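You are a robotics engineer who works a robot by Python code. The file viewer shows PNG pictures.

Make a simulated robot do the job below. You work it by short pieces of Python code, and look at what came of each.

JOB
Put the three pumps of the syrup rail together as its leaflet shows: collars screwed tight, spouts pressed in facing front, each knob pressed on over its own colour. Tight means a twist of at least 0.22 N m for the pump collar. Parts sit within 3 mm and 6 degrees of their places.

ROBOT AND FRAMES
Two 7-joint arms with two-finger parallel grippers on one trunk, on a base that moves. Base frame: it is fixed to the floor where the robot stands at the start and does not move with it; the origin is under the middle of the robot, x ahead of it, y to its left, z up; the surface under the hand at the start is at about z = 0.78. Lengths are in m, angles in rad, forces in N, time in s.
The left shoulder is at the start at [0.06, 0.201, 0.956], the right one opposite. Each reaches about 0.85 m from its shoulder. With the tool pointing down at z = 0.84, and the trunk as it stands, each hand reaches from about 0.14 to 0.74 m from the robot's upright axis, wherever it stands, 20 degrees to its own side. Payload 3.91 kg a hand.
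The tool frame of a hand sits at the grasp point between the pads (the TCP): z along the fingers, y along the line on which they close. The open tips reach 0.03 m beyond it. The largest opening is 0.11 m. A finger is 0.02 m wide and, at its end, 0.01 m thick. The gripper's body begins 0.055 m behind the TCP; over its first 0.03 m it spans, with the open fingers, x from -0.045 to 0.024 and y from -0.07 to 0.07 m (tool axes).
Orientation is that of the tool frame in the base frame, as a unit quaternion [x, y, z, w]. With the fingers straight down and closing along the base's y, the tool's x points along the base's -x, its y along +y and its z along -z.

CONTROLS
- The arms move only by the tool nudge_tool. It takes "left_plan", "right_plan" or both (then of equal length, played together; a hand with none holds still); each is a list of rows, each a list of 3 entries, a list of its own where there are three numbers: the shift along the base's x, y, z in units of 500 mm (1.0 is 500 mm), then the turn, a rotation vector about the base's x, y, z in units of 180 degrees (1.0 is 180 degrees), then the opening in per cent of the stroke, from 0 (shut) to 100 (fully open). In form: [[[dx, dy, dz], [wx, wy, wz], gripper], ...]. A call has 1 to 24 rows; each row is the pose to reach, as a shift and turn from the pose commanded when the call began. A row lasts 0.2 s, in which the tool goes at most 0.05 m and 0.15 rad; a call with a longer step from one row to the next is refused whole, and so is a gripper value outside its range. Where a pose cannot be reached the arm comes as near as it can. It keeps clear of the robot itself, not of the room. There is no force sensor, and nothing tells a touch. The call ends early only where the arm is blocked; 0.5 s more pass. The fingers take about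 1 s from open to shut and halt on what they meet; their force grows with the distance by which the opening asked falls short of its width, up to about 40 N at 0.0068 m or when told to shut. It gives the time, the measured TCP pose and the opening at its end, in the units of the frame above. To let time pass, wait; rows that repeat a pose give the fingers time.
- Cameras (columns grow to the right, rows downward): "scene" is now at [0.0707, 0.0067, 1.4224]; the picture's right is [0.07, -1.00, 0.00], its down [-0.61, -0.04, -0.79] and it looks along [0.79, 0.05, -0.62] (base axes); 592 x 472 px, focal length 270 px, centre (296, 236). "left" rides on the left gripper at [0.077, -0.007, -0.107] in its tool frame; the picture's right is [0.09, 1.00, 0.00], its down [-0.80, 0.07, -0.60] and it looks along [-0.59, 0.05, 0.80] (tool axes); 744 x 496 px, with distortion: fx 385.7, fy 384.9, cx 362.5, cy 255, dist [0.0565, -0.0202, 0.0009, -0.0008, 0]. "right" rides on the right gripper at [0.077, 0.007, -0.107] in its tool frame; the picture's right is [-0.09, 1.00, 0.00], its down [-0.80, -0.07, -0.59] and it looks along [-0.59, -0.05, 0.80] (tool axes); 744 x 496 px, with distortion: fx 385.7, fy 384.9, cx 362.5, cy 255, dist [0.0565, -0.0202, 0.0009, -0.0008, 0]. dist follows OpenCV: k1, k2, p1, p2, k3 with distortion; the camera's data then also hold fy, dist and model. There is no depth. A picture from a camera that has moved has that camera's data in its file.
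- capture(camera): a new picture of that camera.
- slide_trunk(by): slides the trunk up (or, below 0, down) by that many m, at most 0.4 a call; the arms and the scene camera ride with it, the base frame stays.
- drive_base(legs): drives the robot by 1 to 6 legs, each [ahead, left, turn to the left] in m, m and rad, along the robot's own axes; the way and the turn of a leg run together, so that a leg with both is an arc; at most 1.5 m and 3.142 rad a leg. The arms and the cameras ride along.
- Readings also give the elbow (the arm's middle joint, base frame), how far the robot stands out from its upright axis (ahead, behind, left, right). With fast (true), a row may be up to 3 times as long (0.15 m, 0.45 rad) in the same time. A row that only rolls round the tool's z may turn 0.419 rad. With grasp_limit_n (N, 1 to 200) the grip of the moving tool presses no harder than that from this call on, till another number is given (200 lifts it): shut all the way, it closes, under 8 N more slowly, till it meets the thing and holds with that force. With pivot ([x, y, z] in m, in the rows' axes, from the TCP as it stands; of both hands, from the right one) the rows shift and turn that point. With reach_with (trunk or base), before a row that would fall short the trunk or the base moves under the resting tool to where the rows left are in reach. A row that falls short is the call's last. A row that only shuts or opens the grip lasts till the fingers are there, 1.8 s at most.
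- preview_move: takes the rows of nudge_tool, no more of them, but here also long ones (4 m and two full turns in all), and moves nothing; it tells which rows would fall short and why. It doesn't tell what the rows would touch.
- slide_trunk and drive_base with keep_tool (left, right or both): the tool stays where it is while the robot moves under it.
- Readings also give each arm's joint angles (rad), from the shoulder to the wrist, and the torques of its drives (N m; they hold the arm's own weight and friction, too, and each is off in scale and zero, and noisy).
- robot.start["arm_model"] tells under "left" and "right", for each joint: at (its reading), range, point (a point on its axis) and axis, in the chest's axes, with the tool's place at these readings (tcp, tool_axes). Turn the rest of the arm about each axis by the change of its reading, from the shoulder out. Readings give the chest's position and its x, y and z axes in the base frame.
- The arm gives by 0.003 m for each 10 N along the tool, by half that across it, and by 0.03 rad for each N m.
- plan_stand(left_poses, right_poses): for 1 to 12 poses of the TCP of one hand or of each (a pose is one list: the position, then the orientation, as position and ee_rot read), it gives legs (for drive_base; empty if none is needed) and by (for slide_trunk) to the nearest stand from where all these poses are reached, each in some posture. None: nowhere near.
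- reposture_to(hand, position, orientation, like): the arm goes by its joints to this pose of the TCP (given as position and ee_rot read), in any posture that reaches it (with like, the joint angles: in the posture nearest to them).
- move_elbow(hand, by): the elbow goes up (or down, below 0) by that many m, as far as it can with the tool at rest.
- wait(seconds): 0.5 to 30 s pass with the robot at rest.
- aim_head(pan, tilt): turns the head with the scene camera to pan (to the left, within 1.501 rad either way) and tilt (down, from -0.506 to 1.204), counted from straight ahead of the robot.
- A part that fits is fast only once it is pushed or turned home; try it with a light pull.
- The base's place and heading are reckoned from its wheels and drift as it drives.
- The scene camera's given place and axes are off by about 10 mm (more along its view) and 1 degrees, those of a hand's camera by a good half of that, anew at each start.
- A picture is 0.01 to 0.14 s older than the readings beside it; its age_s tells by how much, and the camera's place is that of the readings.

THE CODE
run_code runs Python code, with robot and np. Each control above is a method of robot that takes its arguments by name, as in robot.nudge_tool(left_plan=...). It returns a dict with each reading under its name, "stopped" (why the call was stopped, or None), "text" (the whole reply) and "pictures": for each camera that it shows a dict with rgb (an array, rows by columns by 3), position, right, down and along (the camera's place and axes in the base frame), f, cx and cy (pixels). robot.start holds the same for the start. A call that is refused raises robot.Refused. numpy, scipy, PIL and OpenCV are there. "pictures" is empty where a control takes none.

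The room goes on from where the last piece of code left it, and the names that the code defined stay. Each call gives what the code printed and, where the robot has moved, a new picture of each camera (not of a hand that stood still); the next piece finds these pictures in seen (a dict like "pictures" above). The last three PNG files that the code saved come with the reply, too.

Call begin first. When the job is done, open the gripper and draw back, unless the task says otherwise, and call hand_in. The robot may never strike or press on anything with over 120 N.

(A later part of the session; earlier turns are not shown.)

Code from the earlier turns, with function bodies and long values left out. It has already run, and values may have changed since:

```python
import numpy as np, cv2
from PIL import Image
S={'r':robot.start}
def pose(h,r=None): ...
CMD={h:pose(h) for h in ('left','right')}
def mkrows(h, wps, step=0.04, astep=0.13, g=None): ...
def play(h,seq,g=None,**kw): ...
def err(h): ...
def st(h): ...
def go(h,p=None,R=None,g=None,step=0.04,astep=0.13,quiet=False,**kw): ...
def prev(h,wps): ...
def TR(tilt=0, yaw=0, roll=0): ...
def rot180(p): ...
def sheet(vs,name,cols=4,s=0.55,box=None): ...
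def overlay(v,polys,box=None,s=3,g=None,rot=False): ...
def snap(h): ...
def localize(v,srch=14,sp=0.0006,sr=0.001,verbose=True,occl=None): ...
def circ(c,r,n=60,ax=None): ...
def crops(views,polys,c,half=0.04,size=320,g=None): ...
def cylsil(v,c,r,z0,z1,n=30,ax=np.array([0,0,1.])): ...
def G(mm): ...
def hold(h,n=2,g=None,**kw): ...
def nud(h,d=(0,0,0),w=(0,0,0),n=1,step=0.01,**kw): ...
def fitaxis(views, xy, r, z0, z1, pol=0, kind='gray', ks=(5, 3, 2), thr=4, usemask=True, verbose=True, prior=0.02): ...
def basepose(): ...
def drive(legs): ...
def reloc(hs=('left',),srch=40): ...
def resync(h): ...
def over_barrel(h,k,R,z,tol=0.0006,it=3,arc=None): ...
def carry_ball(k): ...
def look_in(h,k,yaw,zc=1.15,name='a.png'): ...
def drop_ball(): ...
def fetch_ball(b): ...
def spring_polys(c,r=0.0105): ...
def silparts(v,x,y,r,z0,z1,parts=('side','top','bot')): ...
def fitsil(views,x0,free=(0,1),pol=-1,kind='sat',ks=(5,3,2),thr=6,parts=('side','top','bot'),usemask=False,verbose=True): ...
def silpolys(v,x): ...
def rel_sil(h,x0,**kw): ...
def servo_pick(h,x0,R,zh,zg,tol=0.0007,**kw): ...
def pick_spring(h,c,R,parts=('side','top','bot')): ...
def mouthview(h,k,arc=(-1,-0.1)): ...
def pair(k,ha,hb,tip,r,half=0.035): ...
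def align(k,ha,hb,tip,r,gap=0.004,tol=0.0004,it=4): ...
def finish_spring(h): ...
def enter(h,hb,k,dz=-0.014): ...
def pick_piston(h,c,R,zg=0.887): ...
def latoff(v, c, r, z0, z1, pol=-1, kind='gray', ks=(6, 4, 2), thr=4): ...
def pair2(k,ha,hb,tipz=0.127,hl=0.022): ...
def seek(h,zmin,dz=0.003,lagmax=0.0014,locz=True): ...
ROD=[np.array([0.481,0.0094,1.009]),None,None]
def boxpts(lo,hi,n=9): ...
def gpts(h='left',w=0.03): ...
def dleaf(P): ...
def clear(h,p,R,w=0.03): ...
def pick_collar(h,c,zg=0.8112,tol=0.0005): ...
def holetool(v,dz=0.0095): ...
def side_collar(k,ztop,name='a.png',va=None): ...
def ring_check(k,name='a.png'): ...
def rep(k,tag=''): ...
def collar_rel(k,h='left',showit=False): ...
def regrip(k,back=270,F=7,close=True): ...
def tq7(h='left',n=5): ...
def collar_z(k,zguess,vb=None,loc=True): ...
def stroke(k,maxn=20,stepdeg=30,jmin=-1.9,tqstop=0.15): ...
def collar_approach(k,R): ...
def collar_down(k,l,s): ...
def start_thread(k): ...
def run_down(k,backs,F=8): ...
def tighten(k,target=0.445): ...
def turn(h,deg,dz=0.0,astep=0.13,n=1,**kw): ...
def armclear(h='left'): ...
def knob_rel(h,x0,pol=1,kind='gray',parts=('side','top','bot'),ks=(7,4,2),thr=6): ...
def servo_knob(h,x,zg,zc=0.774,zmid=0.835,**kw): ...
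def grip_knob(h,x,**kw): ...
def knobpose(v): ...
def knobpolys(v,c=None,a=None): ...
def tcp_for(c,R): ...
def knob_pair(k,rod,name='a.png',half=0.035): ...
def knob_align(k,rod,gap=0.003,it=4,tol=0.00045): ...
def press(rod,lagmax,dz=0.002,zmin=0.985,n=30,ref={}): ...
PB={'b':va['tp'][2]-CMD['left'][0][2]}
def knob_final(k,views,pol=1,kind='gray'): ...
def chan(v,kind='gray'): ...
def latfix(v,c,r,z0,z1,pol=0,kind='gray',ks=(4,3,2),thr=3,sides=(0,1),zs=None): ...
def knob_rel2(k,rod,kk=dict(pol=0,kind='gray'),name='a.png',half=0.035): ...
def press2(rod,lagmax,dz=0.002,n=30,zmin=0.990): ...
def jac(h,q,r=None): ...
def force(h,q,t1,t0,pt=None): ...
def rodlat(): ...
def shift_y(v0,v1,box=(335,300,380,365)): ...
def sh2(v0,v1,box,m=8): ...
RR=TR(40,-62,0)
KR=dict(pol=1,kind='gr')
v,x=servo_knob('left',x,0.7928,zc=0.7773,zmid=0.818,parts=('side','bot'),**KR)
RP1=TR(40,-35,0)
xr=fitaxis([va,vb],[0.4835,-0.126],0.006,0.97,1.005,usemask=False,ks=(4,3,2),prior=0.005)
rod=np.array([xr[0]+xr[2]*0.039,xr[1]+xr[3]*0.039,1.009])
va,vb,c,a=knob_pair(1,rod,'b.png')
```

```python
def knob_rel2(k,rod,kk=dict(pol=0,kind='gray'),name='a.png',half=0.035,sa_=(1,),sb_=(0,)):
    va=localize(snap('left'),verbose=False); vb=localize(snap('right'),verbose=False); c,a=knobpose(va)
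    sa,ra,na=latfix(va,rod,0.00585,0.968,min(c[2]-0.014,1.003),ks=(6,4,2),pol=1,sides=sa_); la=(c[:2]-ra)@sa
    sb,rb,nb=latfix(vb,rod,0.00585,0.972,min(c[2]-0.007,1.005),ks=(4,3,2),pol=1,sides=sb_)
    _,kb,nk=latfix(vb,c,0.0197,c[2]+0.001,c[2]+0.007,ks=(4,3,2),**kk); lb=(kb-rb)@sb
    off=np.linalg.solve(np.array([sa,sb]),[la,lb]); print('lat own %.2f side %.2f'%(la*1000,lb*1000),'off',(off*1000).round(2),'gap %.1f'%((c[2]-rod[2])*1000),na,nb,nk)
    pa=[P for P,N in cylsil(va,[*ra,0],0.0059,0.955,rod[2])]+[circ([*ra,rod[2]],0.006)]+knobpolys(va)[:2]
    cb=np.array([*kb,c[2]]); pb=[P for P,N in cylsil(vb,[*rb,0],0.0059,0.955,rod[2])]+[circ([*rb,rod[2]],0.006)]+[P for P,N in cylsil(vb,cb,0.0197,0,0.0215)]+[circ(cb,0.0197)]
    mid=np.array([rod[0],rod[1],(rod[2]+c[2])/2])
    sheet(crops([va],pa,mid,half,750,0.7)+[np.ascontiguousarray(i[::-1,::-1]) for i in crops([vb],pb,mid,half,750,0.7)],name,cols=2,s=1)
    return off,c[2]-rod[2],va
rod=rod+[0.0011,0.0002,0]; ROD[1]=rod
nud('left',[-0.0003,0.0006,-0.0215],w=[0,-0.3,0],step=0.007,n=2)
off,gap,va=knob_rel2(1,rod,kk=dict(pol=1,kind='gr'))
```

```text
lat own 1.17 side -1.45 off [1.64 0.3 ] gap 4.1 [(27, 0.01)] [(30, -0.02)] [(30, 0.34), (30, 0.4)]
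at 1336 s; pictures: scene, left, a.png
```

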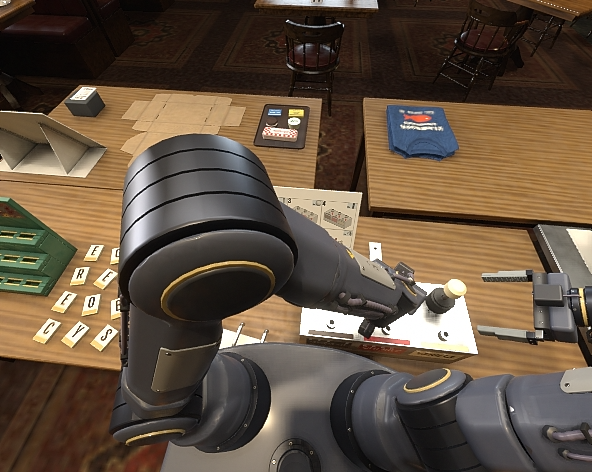

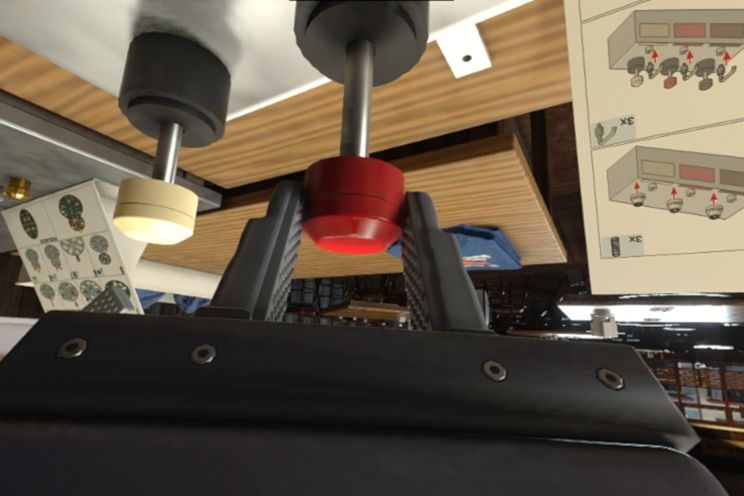

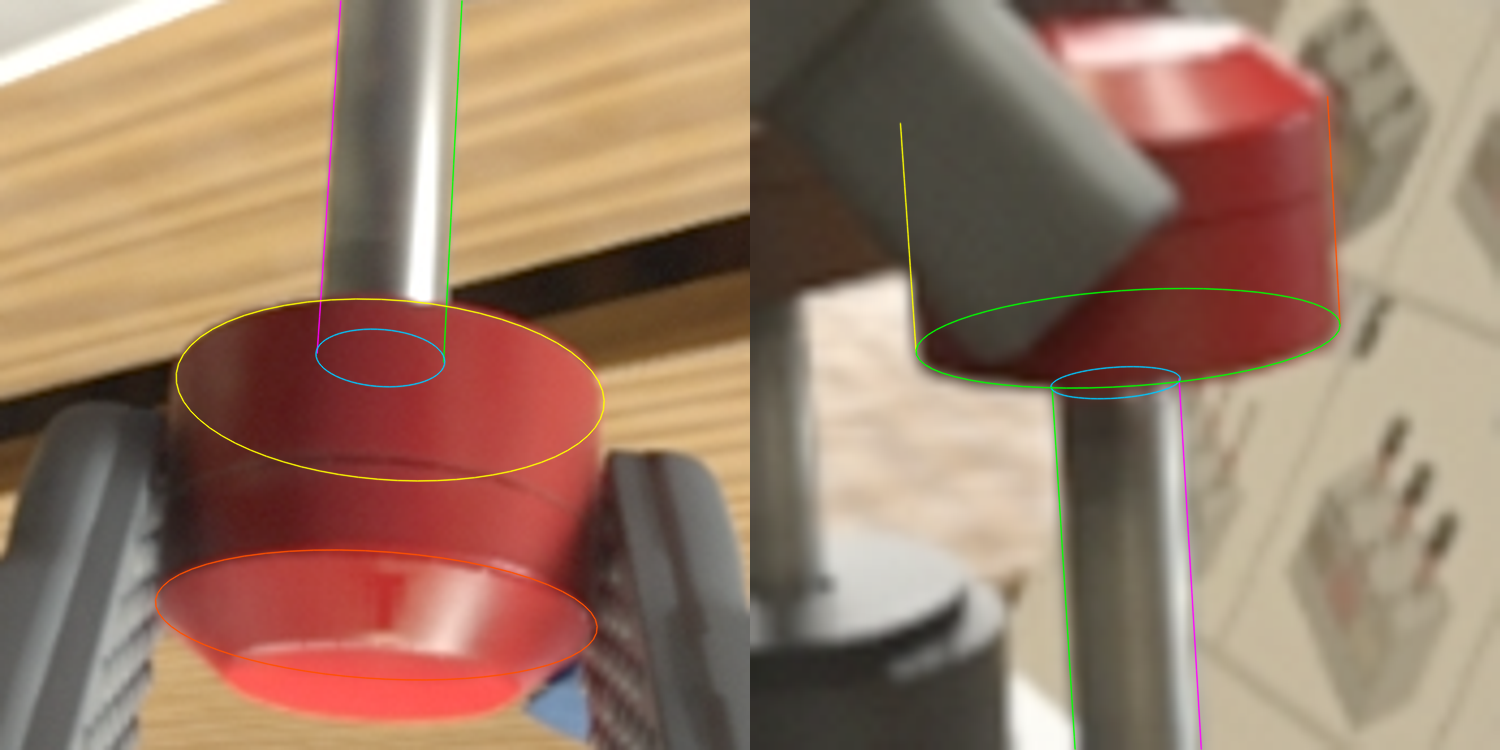

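```python
print(rod, CMD['left'][0], PB)
nud('left',[-0.0012,-0.0002,0],n=2)
res=knob_rel2(1,rod,kk=dict(pol=1,kind='gr'))
```

```text
[ 0.4835 -0.1259  1.009 ] [ 0.4713 -0.1173  1.0468] {'b': np.float64(-0.0010167561489704546)}
lat own -0.01 side -0.33 off [ 0.28 -0.2 ] gap 5.2 [(26, 0.0)] [(30, 0.0)] [(28, 0.7), (30, 0.38)]
at 1337 s; pictures: scene, a.png
```

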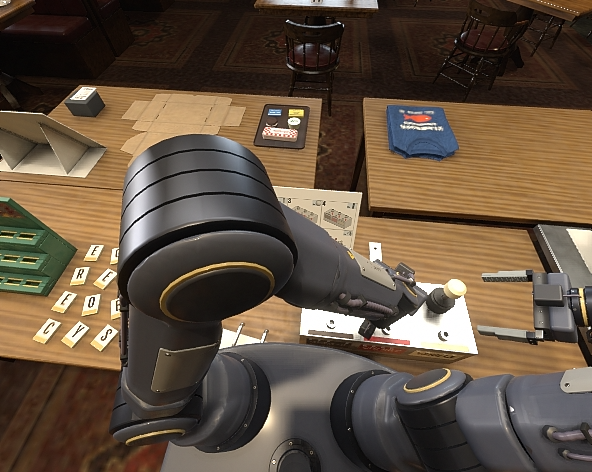

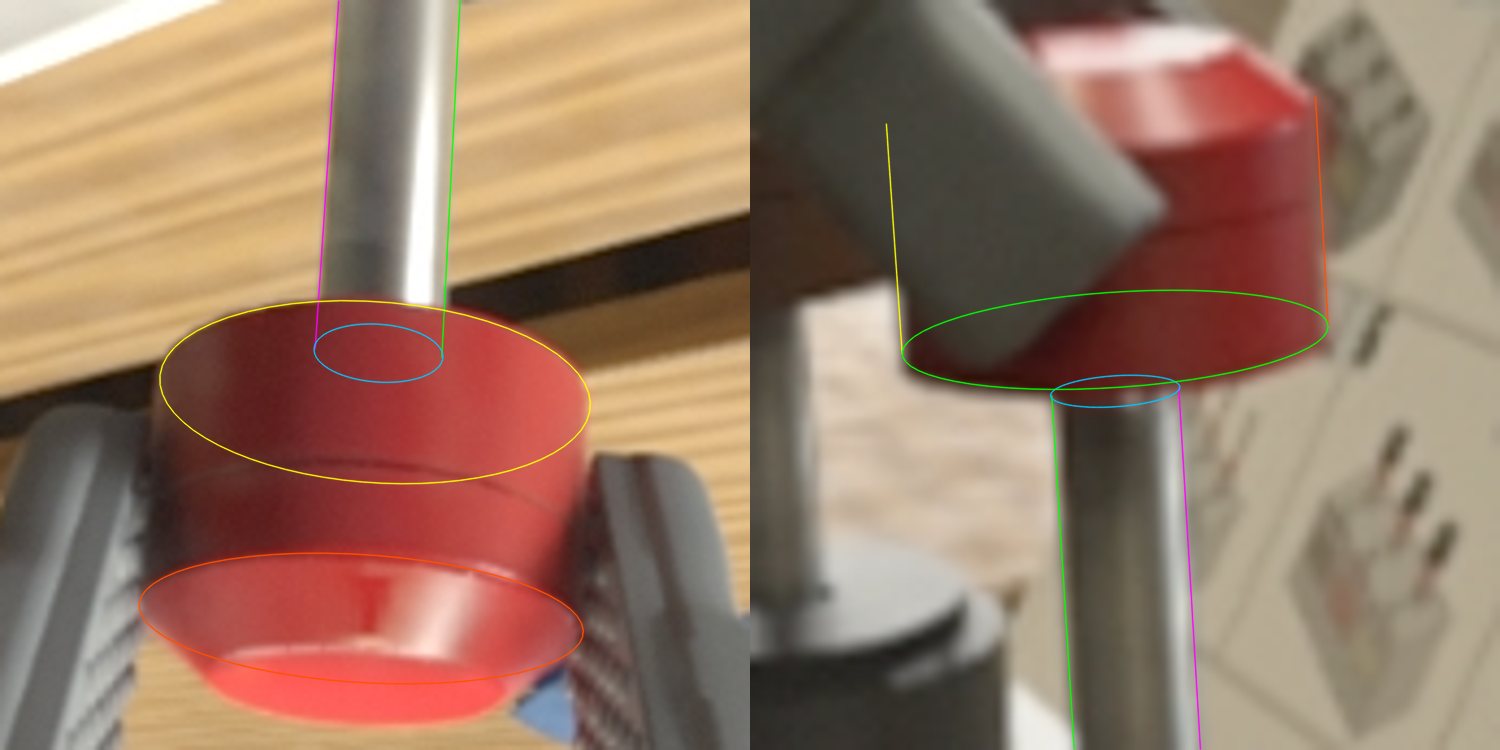

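```python
va=res[2]
PB['b']=(va['tp'][2]+pose('left')[0][2])/2-CMD['left'][0][2]; print(PB)
tq0=np.array(S['r']['left_joint torques']); print([k for k in S['r'].keys()])
ok=press2(rod,0.0105)
q=S['r']['left_joint angles'] if 'left_joint angles' in S['r'] else None
print(ok,q)
```

```text
{'b': np.float64(2.2863540603879073e-05)}
['stopped', 'text', 't', 'left_position', 'left_ee_rot', 'left_grip_width', 'left_joint angles', 'left_joint torques', 'left_elbow', 'right_position', 'right_ee_rot', 'right_grip_width', 'right_joint angles', 'right_joint torques', 'right_elbow', "left joints allow a turn about the tool's z of", 'trunk travel left (down, up)', 'robot x, y, heading', 'stands out', 'chest position', 'chest axes', 'head pan, tilt', 'pictures']
depth mm -1.4 xy [-1.2 -1.5] tilt [ 0.1 -0.1] lag -1.1 tq [-2.38, -11.09, 0.12, -5.05, -0.35, 0.17, 0.01] w 0.0385
depth mm 1.1 xy [ 0.1 -1.5] tilt [ 0.1 -0. ] lag -1.7 tq [-2.57, -10.82, 0.16, -5.29, -0.31, 0.19, 0.03] w 0.0385
depth mm 2.5 xy [-0.1  0.9] tilt [-0.  -0.1] lag -1.1 tq [-2.39, -10.83, 0.36, -5.32, -0.38, 0.26, 0.0] w 0.0385
depth mm 3.6 xy [-0.9 -0.6] tilt [ 0.  -0.2] lag -0.2 tq [-2.55, -11.06, 0.01, -5.2, -0.34, 0.21, 0.01] w 0.0385
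depth mm 7.0 xy [ 0.  -0.7] tilt [ 0.1 -0.2] lag -1.6 tq [-2.74, -11.27, -0.03, -4.82, -0.33, 0.29, 0.02] w 0.0385
depth mm 7.3 xy [-0.3 -1.6] tilt [ 0.1 -0. ] lag 0.2 tq [-2.72, -11.03, 0.12, -4.96, -0.34, 0.22, 0.01] w 0.0385
depth mm 9.9 xy [-0.4 -1.6] tilt [ 0.1 -0.1] lag -0.5 tq [-2.66, -10.9, 0.1, -5.0, -0.36, 0.26, 0.05] w 0.0385
depth mm 12.4 xy [-2.2  0.8] tilt [ 0.1 -0.2] lag -0.9 tq [-2.29, -11.38, 0.12, -4.98, -0.29, 0.29, -0.01] w 0.0385
depth mm 12.2 xy [-2.  -1.9] tilt [ 0. -0.] lag 1.2 tq [-2.37, -10.65, 0.2, -3.81, -0.22, 0.17, 0.01] w 0.0385
depth mm 12.2 xy [-1.3  0.2] tilt [-0.2 -0.1] lag 3.2 tq [-2.34, -7.73, 1.01, -2.85, 0.15, -0.49, -0.01] w 0.0385
depth mm 12.4 xy [-0.9 -1. ] tilt [-0.3  0. ] lag 5.0 tq [-1.98, -5.87, 1.24, -1.22, 0.2, -0.86, 0.04] w 0.0385
depth mm 12.7 xy [-1.1 -0.7] tilt [-0.4  0.2] lag 6.6 tq [-1.38, -4.47, 0.96, -0.08, 0.36, -1.04, 0.05] w 0.0385
depth mm 12.3 xy [-0.9 -0. ] tilt [-0.9  0.3] lag 8.9 tq [-0.56, -2.58, 1.46, 1.59, 0.75, -1.71, -0.05] w 0.0385
depth mm 12.7 xy [-1.7 -1. ] tilt [-1.   0.4] lag 10.4 tq [-1.06, -0.62, 1.84, 2.51, 0.77, -2.21, 0.11] w 0.0385
depth mm 12.8 xy [-0.9 -1.5] tilt [-1.3  0.6] lag 12.3 tq [-0.39, 1.62, 2.39, 3.47, 0.93, -2.71, 0.06] w 0.0385
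True [-1.257, 0.841, -0.148, 2.028, -1.73, 0.379, 2.126]
at 1345 s; pictures: scene, left
```

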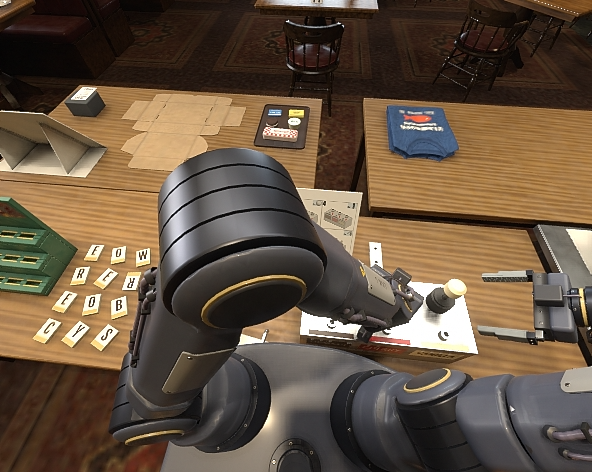

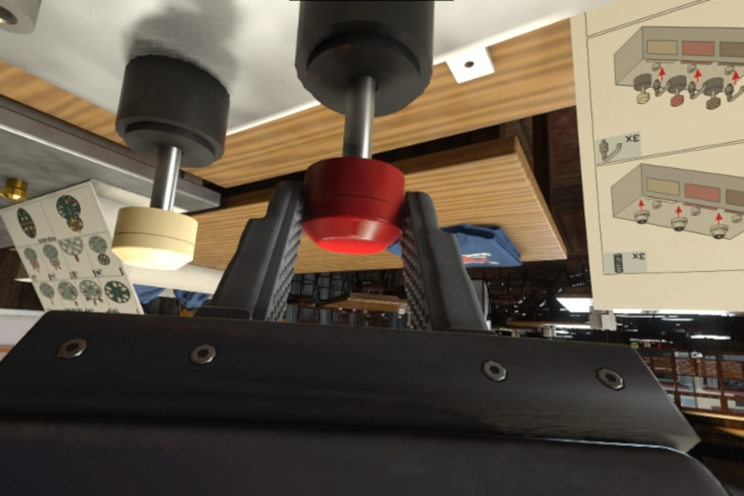

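```python
print(force('left',S['r']['left_joint angles'],S['r']['left_joint torques'],tq0))
nud('left',[0,0,0.0115],step=0.004,n=2)
print(force('left',S['r']['left_joint angles'],S['r']['left_joint torques'],tq0), err('left'))
hold('left',3,g=G(56))
print(S['r']['left_grip_width'])
nud('left',[0,0,0.02],step=0.007,n=0)
nud('left',[0,0,0.06],step=0.02,n=1)
va=localize(snap('left'),verbose=False); vb=localize(snap('right'),verbose=False)
knob_final(1,[va,vb])
```

```text
[ 1.72 -0.39 30.39  0.64 -0.21  0.41]
[ 0.84 -1.89  3.64  0.25 -0.02  0.14] (array([ 0.0007, -0.001 ,  0.0018]), array([ 0.    , -0.008 ,  0.0013]))
0.0567
at 1349 s; pictures: scene, left, a.png
```

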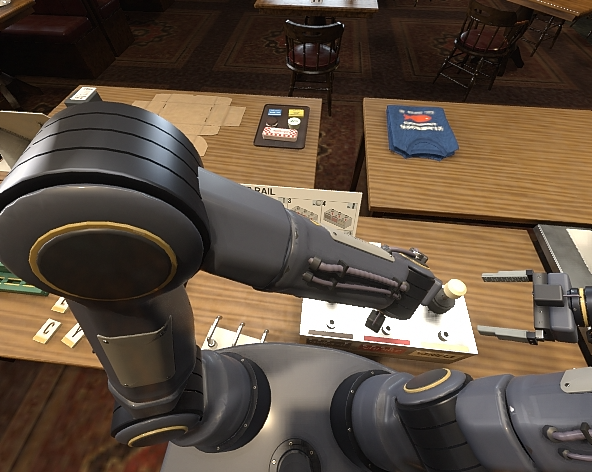

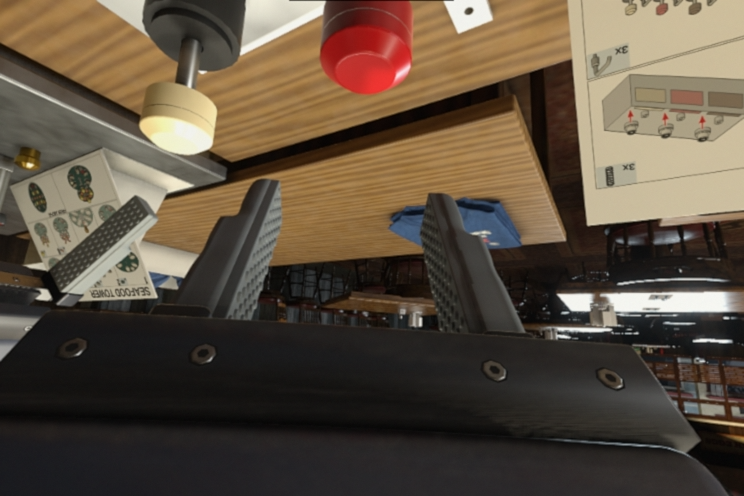

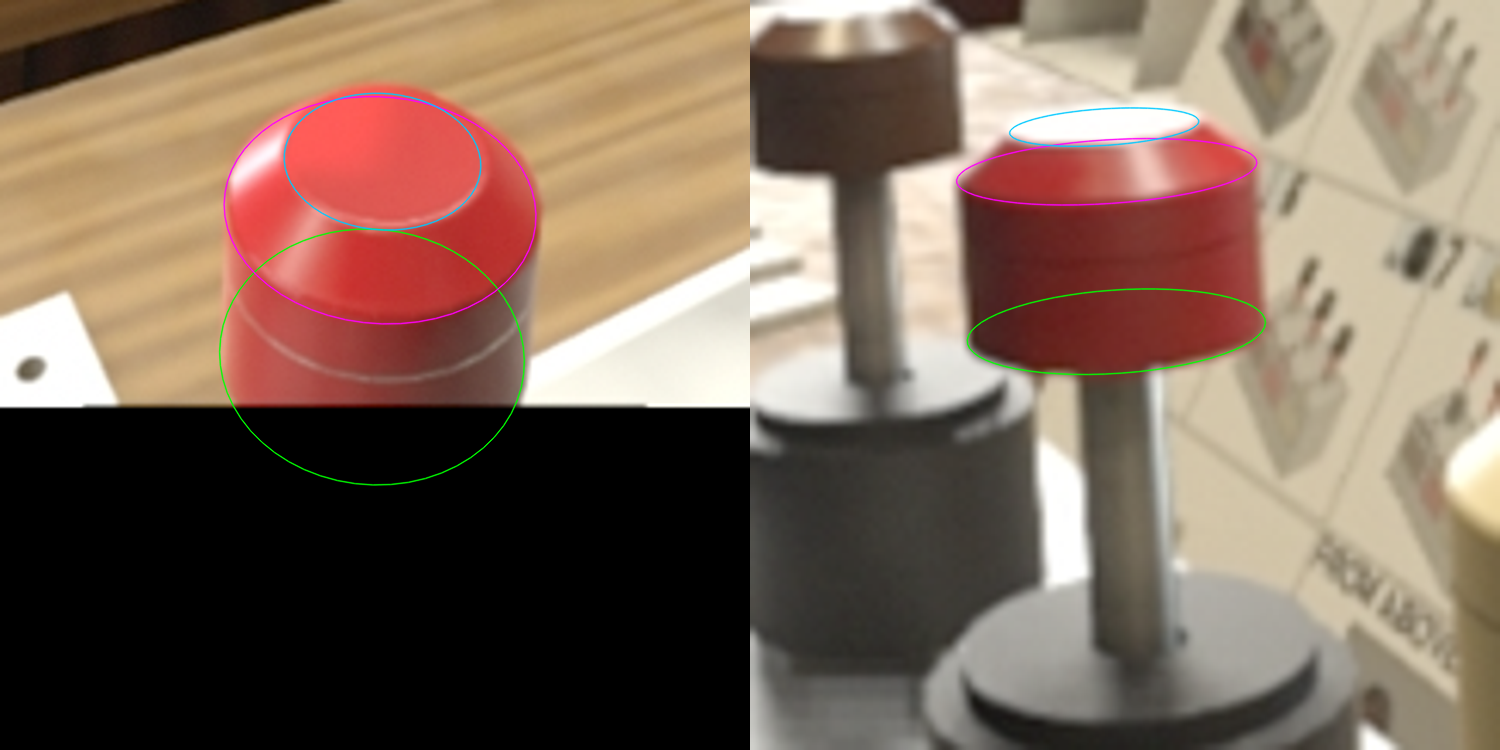

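```python
print(CMD['left'][0],CMD['right'][0],basepose()[0])
```

```text
[ 0.4701 -0.1175  1.1083] [ 0.43  -0.3    1.075] [0.1547 0.0664 0.    ]
at 1349 s; pictures: none, as the robot has not moved
```

```python
go('right',[0.43,-0.33,1.15])
go('left',[0.47,-0.10,1.15])
prev('left',[([0.55,0.10,1.15],TR(20,-15)),([0.58,0.22,1.15],TR(0))])
go('left',[0.52,0.08,1.15],TR(20,-15))
go('left',[0.56,0.22,1.15],TR(0))
armclear('left')
p1,R1=basepose(); d=R1[:2,:2].T@(np.array([-0.0715,0.024])-p1[:2]); print(d)
```

```text
right p [ 0.4324 -0.3318  1.1506] err mm [ 2.4 -1.8  0.6] deg [ 0.  -0.1 -0.1] w 0.1096 q [1.014, 0.044, -0.003, 1.805, 0.431, 1.552, -2.377] tq [-2.43, -8.89, 1.35, -3.74, 0.4, 0.68, 0.04]
left p [ 0.4694 -0.1021  1.1499] err mm [-0.6 -2.1 -0.1] deg [ 0.1 -0.4 -0. ] w 0.0567 q [-1.098, 0.517, 0.077, 1.957, -1.044, 0.595, 1.304] tq [-2.5, -8.44, 1.16, -6.96, -0.52, -0.18, 0.0]
every row is in reach
left p [0.5191 0.0775 1.1504] err mm [-0.9 -2.5  0.4] deg [-0.   0.1 -0.1] w 0.0567 q [-0.702, 0.271, 0.079, 1.995, -0.569, 0.887, 0.813] tq [-2.82, -5.88, 1.76, -6.84, -0.34, -0.23, 0.02]
left p [0.5594 0.2195 1.1503] err mm [-0.6 -0.5  0.3] deg [ 0.2  0.2 -0.2] w 0.0567 q [-0.389, 0.269, -0.063, 1.791, -0.337, 1.218, 0.452] tq [-3.6, -7.43, 1.94, -6.66, -0.11, 0.02, 0.02]
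elbow [0.295 0.346 1.462] wrist [0.56  0.219 1.355] forearm axis to leaflet mm 376 {'fing': 196, 'body': 226, 'wrist': 250, 'cam': 303}
[-0.2266 -0.0402]
at 1354 s; pictures: scene, right, left
```

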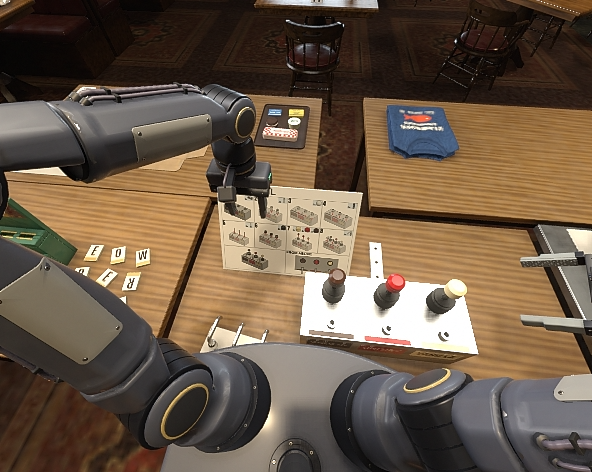

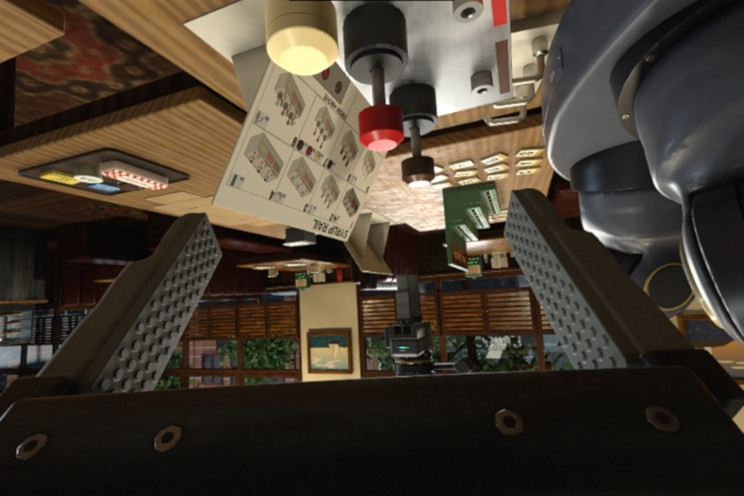

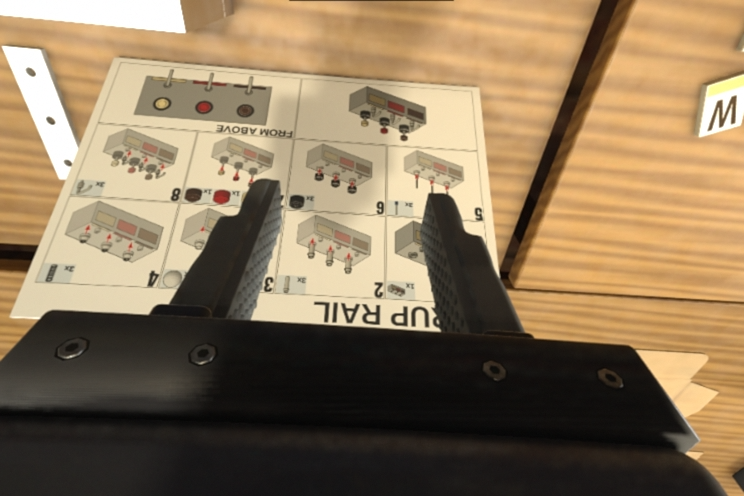

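```python
drive([[float(d[0]),float(d[1]),0]])
go('left',[0.50,0.22,1.12],TR(0))
reloc(); resync('left'); resync('right')
st('left'); st('right')
```

```text
base [-0.069   0.0269  0.    ] 0.39 chest z 1.1462
left p [0.4966 0.214  1.1225] err mm [-3.4 -6.   2.5] deg [ 0.2  0.  -0.5] w 0.0567 q [-0.201, 0.689, -0.096, 1.19, -0.298, 1.319, 0.194] tq [-5.85, -13.96, 1.69, -6.44, -0.11, -0.1, 0.03]
loc n 57 d mm [-0.27  3.63 -0.04] deg [-0.05  0.14  0.06] res 0.06
loc n 55 d mm [-0.05  0.01 -0.01] deg [ 0.   -0.01 -0.  ] res 0.05
dz -4.9978376943871083e-05
reloc yaw 0.06 base [-0.0689  0.03    0.    ] 0.45
resync left [-4.1 -5.7  2. ]
resync right [ 1.8 -5.8  1.1]
left p [0.4963 0.2176 1.1225] err mm [ 0.7 -0.4  0.5] deg [ 0.1 -0.1 -0.1] w 0.0567 q [-0.201, 0.689, -0.096, 1.19, -0.298, 1.319, 0.194] tq [-5.85, -13.96, 1.69, -6.44, -0.11, -0.1, 0.03]
right p [ 0.2065 -0.3722  1.1511] err mm [-0.7  0.5 -0. ] deg [ 0.1 -0.  -0. ] w 0.1096 q [1.016, 0.044, -0.007, 1.806, 0.431, 1.553, -2.382] tq [-1.42, -9.13, 1.09, -3.55, 0.36, 0.83, -0.05]
at 1358 s; pictures: scene, right, left
```

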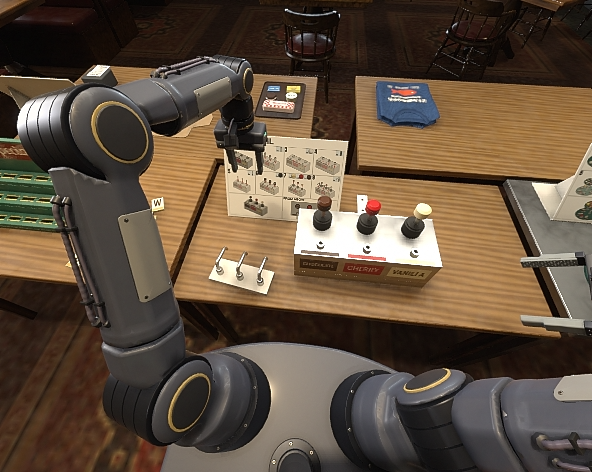

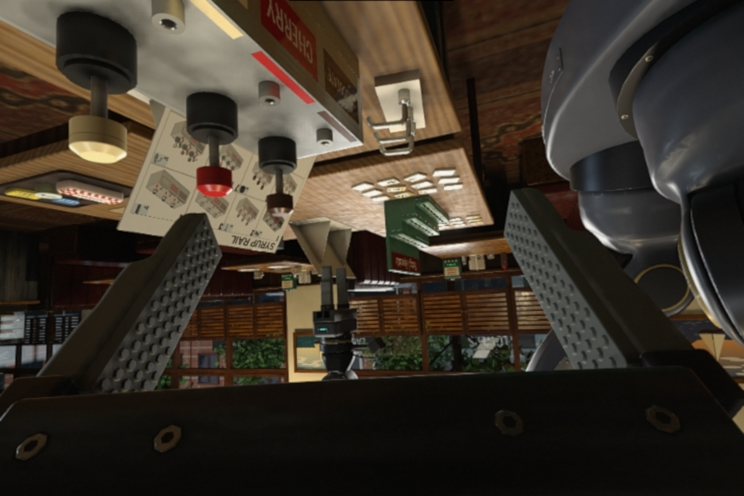

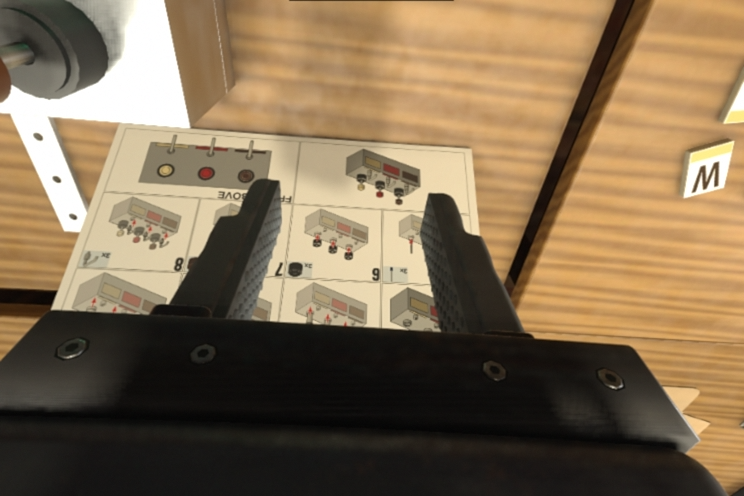

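```python
hold('left',1,g=100)
SV=[]
go('left',[0.36,0.25,1.0],TR(0)); SV.append(localize(snap('left')))
go('left',[0.33,0.25,0.90],TR(0)); SV.append(localize(snap('left')))
go('left',[0.31,0.25,0.89],TR(20)); SV.append(localize(snap('left')))
sheet([rot180(v['rgb']) if True else v['rgb'] for v in SV],'a.png',cols=2,s=1)
```

```text
left p [0.3626 0.2512 0.999 ] err mm [ 2.6  1.2 -1. ] deg [-0.2 -0.2  0.2] w 0.1096 q [-0.134, 0.515, -0.169, 1.899, -0.387, 0.764, 0.269] tq [-3.91, -10.06, 2.05, -4.87, 0.06, 0.05, -0.06]
few 3
left p [0.3314 0.2498 0.9011] err mm [ 1.4 -0.2  1.1] deg [-0.2 -0.   0.2] w 0.1096 q [-0.105, 0.73, -0.25, 2.023, -0.466, 0.415, 0.342] tq [-4.95, -11.74, 1.19, -2.5, -0.04, 0.07, 0.01]
few 0
left p [0.3126 0.249  0.8903] err mm [ 2.6 -1.   0.3] deg [-0.  -0.2  0.3] w 0.1096 q [-0.422, 0.852, -0.667, 2.316, -0.489, -0.318, 0.466] tq [-4.14, -9.95, -0.44, -1.29, 0.04, -0.47, -0.05]
few 0
Traceback (most recent call last):
  File "code190", line 6, in <module>
    sheet([rot180(v['rgb']) if True else v['rgb'] for v in SV],'a.png',cols=2,s=1)
           ~~~~~~^^^^^^^^^^
  File "code12", line 5, in rot180
    def rot180(p): return np.ascontiguousarray(p['rgb'][::-1,::-1])
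                                               ~^^^^^^^
IndexError: only integers, slices (`:`), ellipsis (`...`), numpy.newaxis (`None`) and integer or boolean arrays are valid indices
at 1363 s; pictures: scene, left
```

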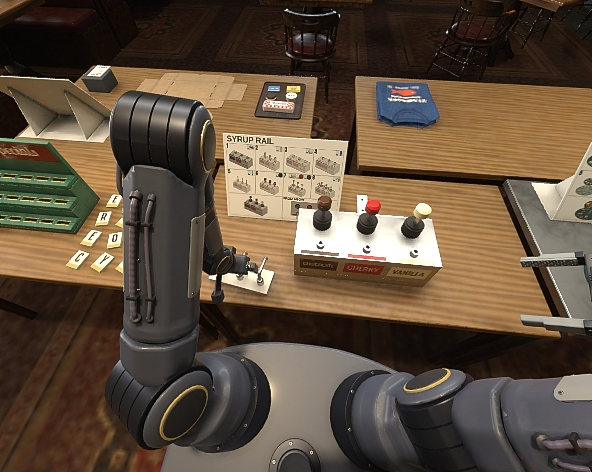

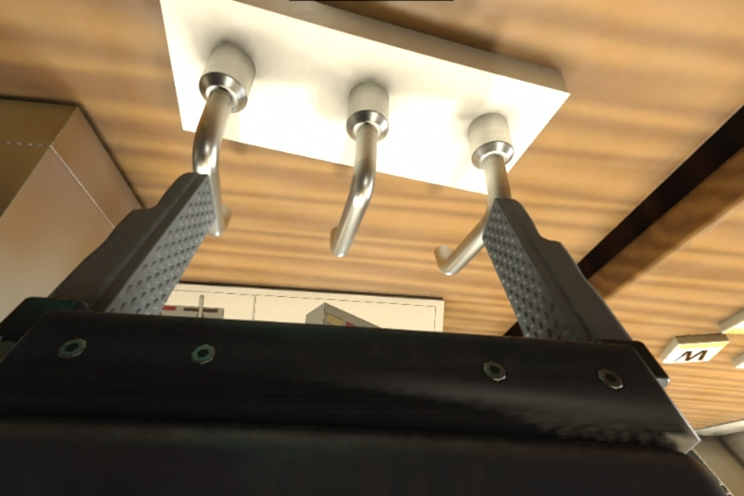

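```python
go('left',[0.31,0.25,0.93],TR(10))
prev('left',[([0.33,0.29,0.93],TR(25,-70)),([0.33,0.29,0.91],TR(35,-80))])
sheet([rot180(v) for v in SV],'a.png',cols=2,s=1)
```

```text
left p [0.3129 0.2498 0.9297] err mm [ 2.9 -0.2 -0.3] deg [-0.1 -0.2  0.3] w 0.1096 q [-0.274, 0.606, -0.426, 2.224, -0.579, 0.175, 0.473] tq [-4.37, -8.87, 0.45, -2.5, -0.02, -0.3, 0.02]
every row is in reach
at 1364 s; pictures: scene, left, a.png
```

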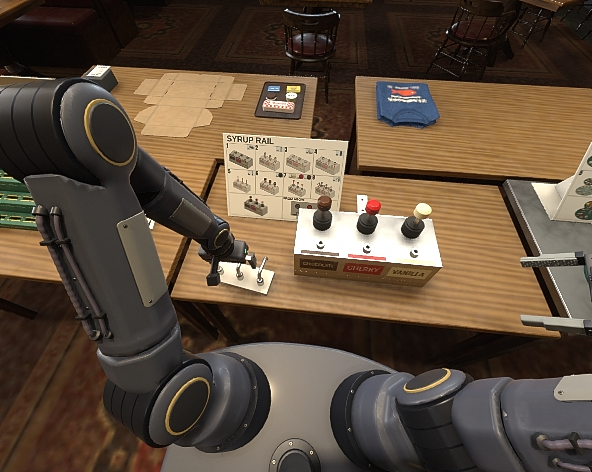

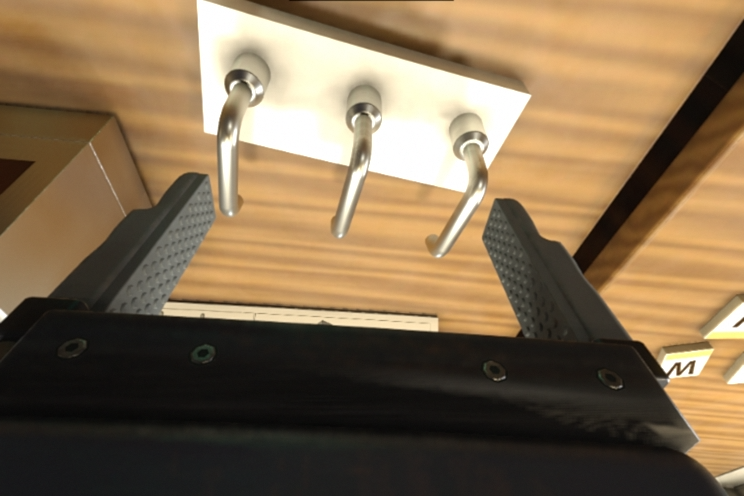

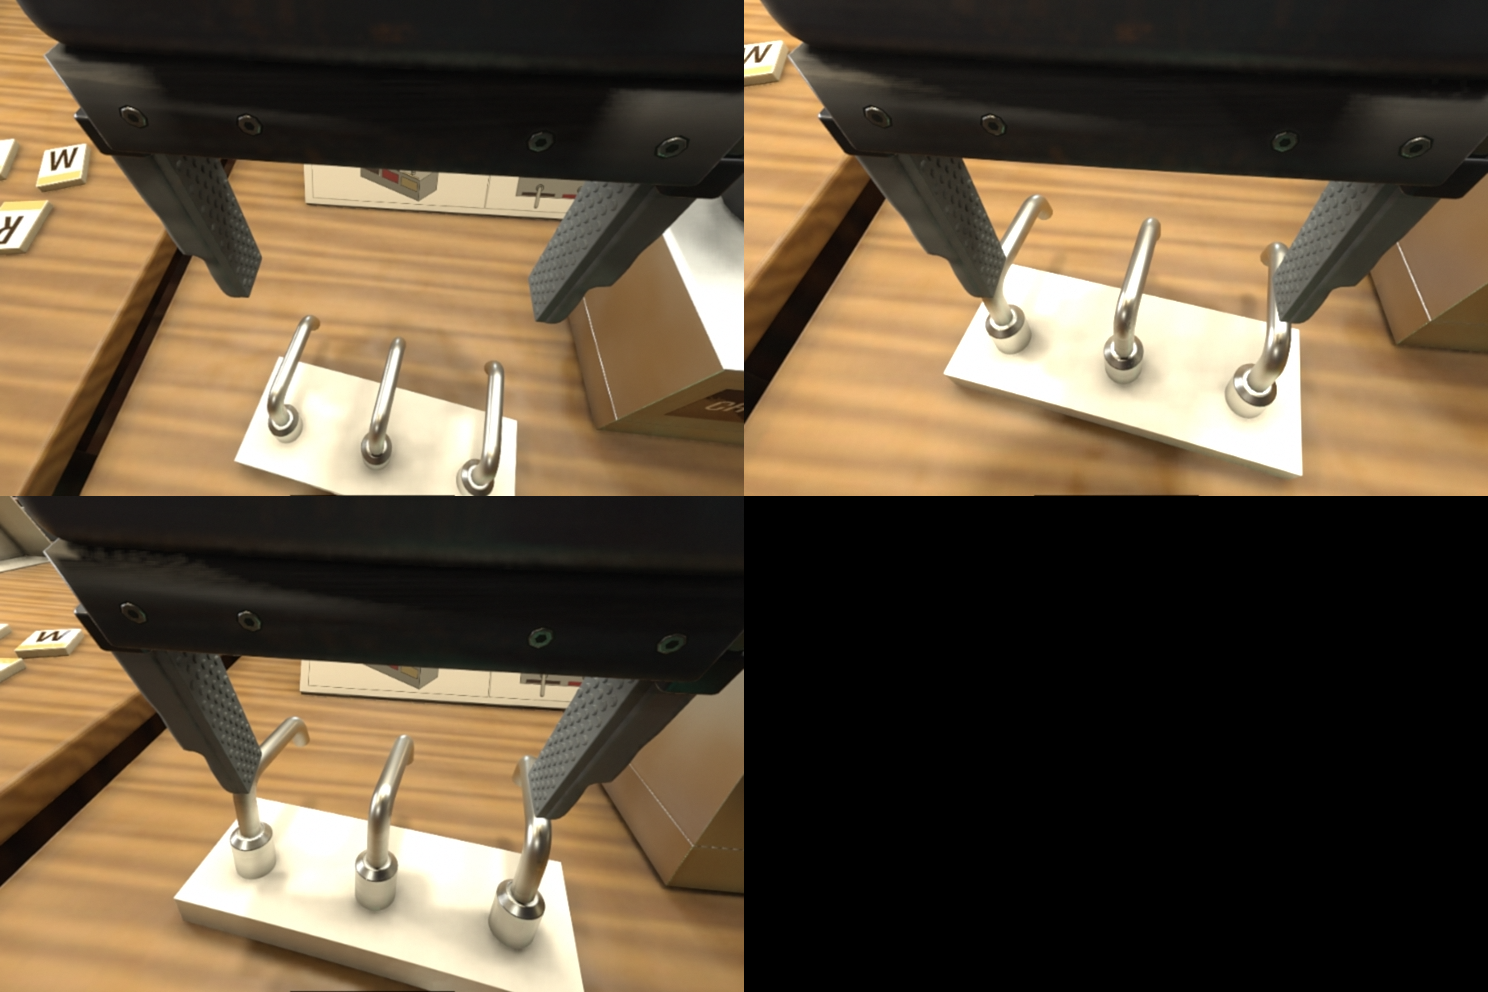

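```python
SV.append(snap('left'))
go('left',[0.35,0.30,0.93],TR(20,-70)); SV.append(localize(snap('left')))
go('left',[0.36,0.31,0.905],TR(35,-80)); SV.append(localize(snap('left')))
armclear('left')
sheet([rot180(v) for v in SV[-2:]],'a.png',cols=2,s=1)
```

```text
left p [0.3515 0.3005 0.9297] err mm [ 1.5  0.5 -0.3] deg [-0.3  0.1  0.3] w 0.1096 q [0.848, 0.675, 0.597, 1.948, -0.628, 0.583, -1.101] tq [-4.6, -12.91, 4.33, -3.09, 0.05, -0.2, -0.03]
loc n 29 d mm [ 0.38  0.27 -0.45] deg [-0.08 -0.    0.1 ] res 0.09
left p [0.3609 0.3078 0.9039] err mm [ 0.9 -2.2 -1.1] deg [-0.4 -0.2  0.4] w 0.1096 q [1.114, 0.93, 0.819, 1.78, -0.532, 0.738, -1.529] tq [-4.22, -13.61, 5.34, -1.89, 0.36, -0.08, 0.06]
loc n 10 d mm [-0.44  0.48 -0.83] deg [0.01 0.03 0.01] res 0.09
elbow [0.104 0.525 1.252] wrist [0.339 0.425 1.071] forearm axis to leaflet mm 373 {'fing': 188, 'body': 232, 'wrist': 269, 'cam': 289}
at 1368 s; pictures: scene, left, a.png
```

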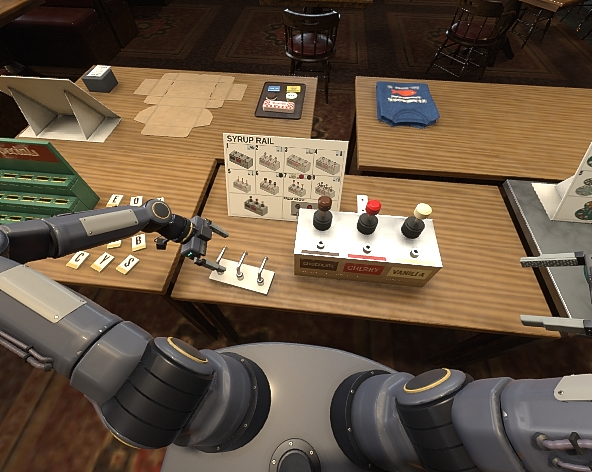

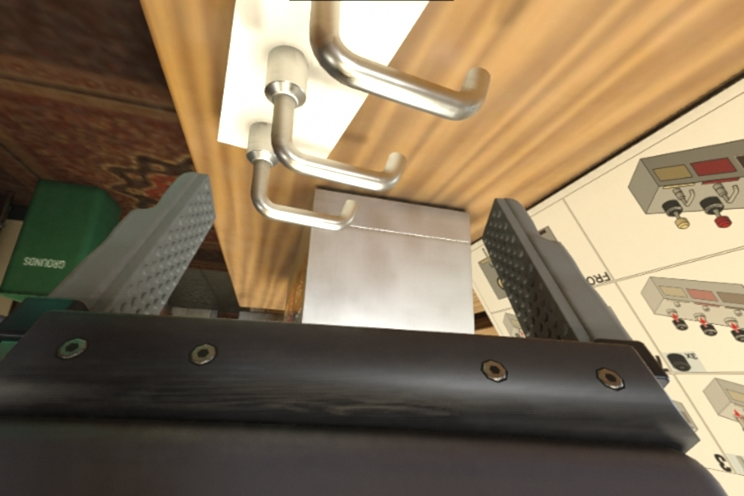

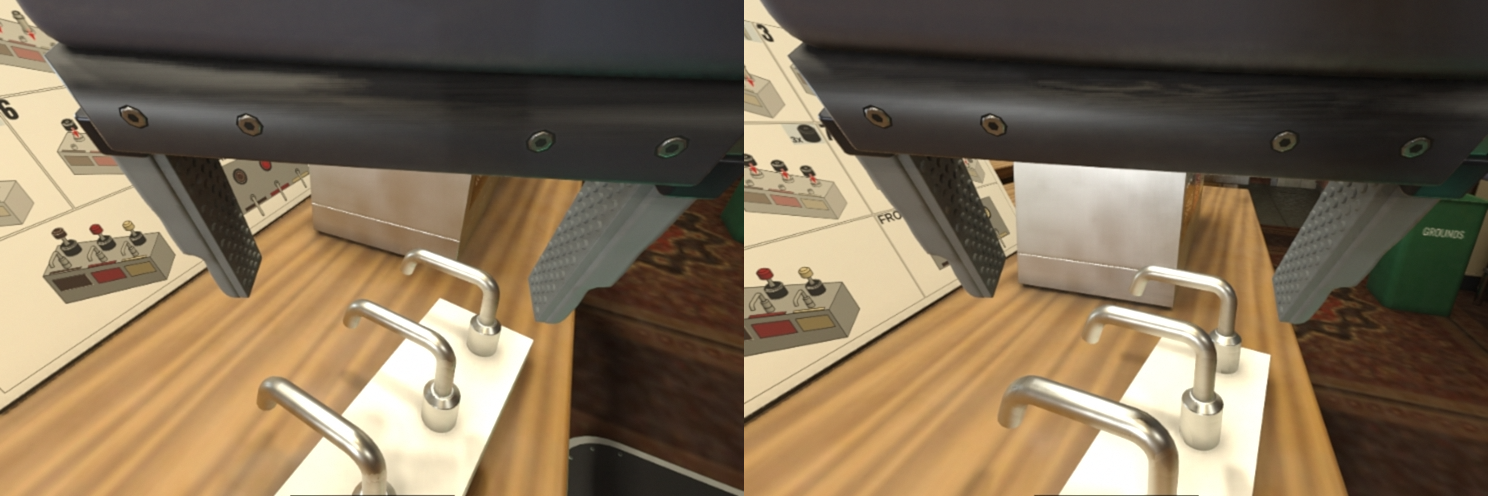

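```python
go('left',[0.36,0.37,0.92],TR(25,-75)); SV.append(localize(snap('left')))
def zoom(v,box,s,name=None,grid=20,g=None,polys=[]):
    im=overlay(v,polys,box,s,g)
    im=np.ascontiguousarray(im)
    for u in range((box[0]//grid+1)*grid,box[2],grid):
        x=int((u-box[0]+0.5)*s); cv2.line(im,(x,0),(x,8),(0,255,255),1); cv2.putText(im,str(u),(x-12,20),cv2.FONT_HERSHEY_SIMPLEX,0.4,(0,0,255),1)
    for u in range((box[1]//grid+1)*grid,box[3],grid):
        y=int((u-box[1]+0.5)*s); cv2.line(im,(0,y),(8,y),(0,255,255),1); cv2.putText(im,str(u),(10,y+4),cv2.FONT_HERSHEY_SIMPLEX,0.4,(0,0,255),1)
    if name: Image.fromarray(im).save(name)
    return im
zoom(SV[5],[200,0,520,260],4,'a.png')
zoom(SV[3],[180,0,540,280],4,'b.png')
```

```text
left p [0.3626 0.3688 0.9167] err mm [ 2.6 -1.2 -3.3] deg [-0.3  0.1 -0.1] w 0.1096 q [1.093, 0.801, 0.747, 1.74, -0.567, 0.778, -1.456] tq [-3.38, -14.53, 5.05, -2.28, 0.25, -0.21, 0.05]
loc n 26 d mm [ 0.26 -0.69 -1.  ] deg [0.05 0.03 0.01] res 0.06
at 1370 s; pictures: scene, left, a.png, b.png
```

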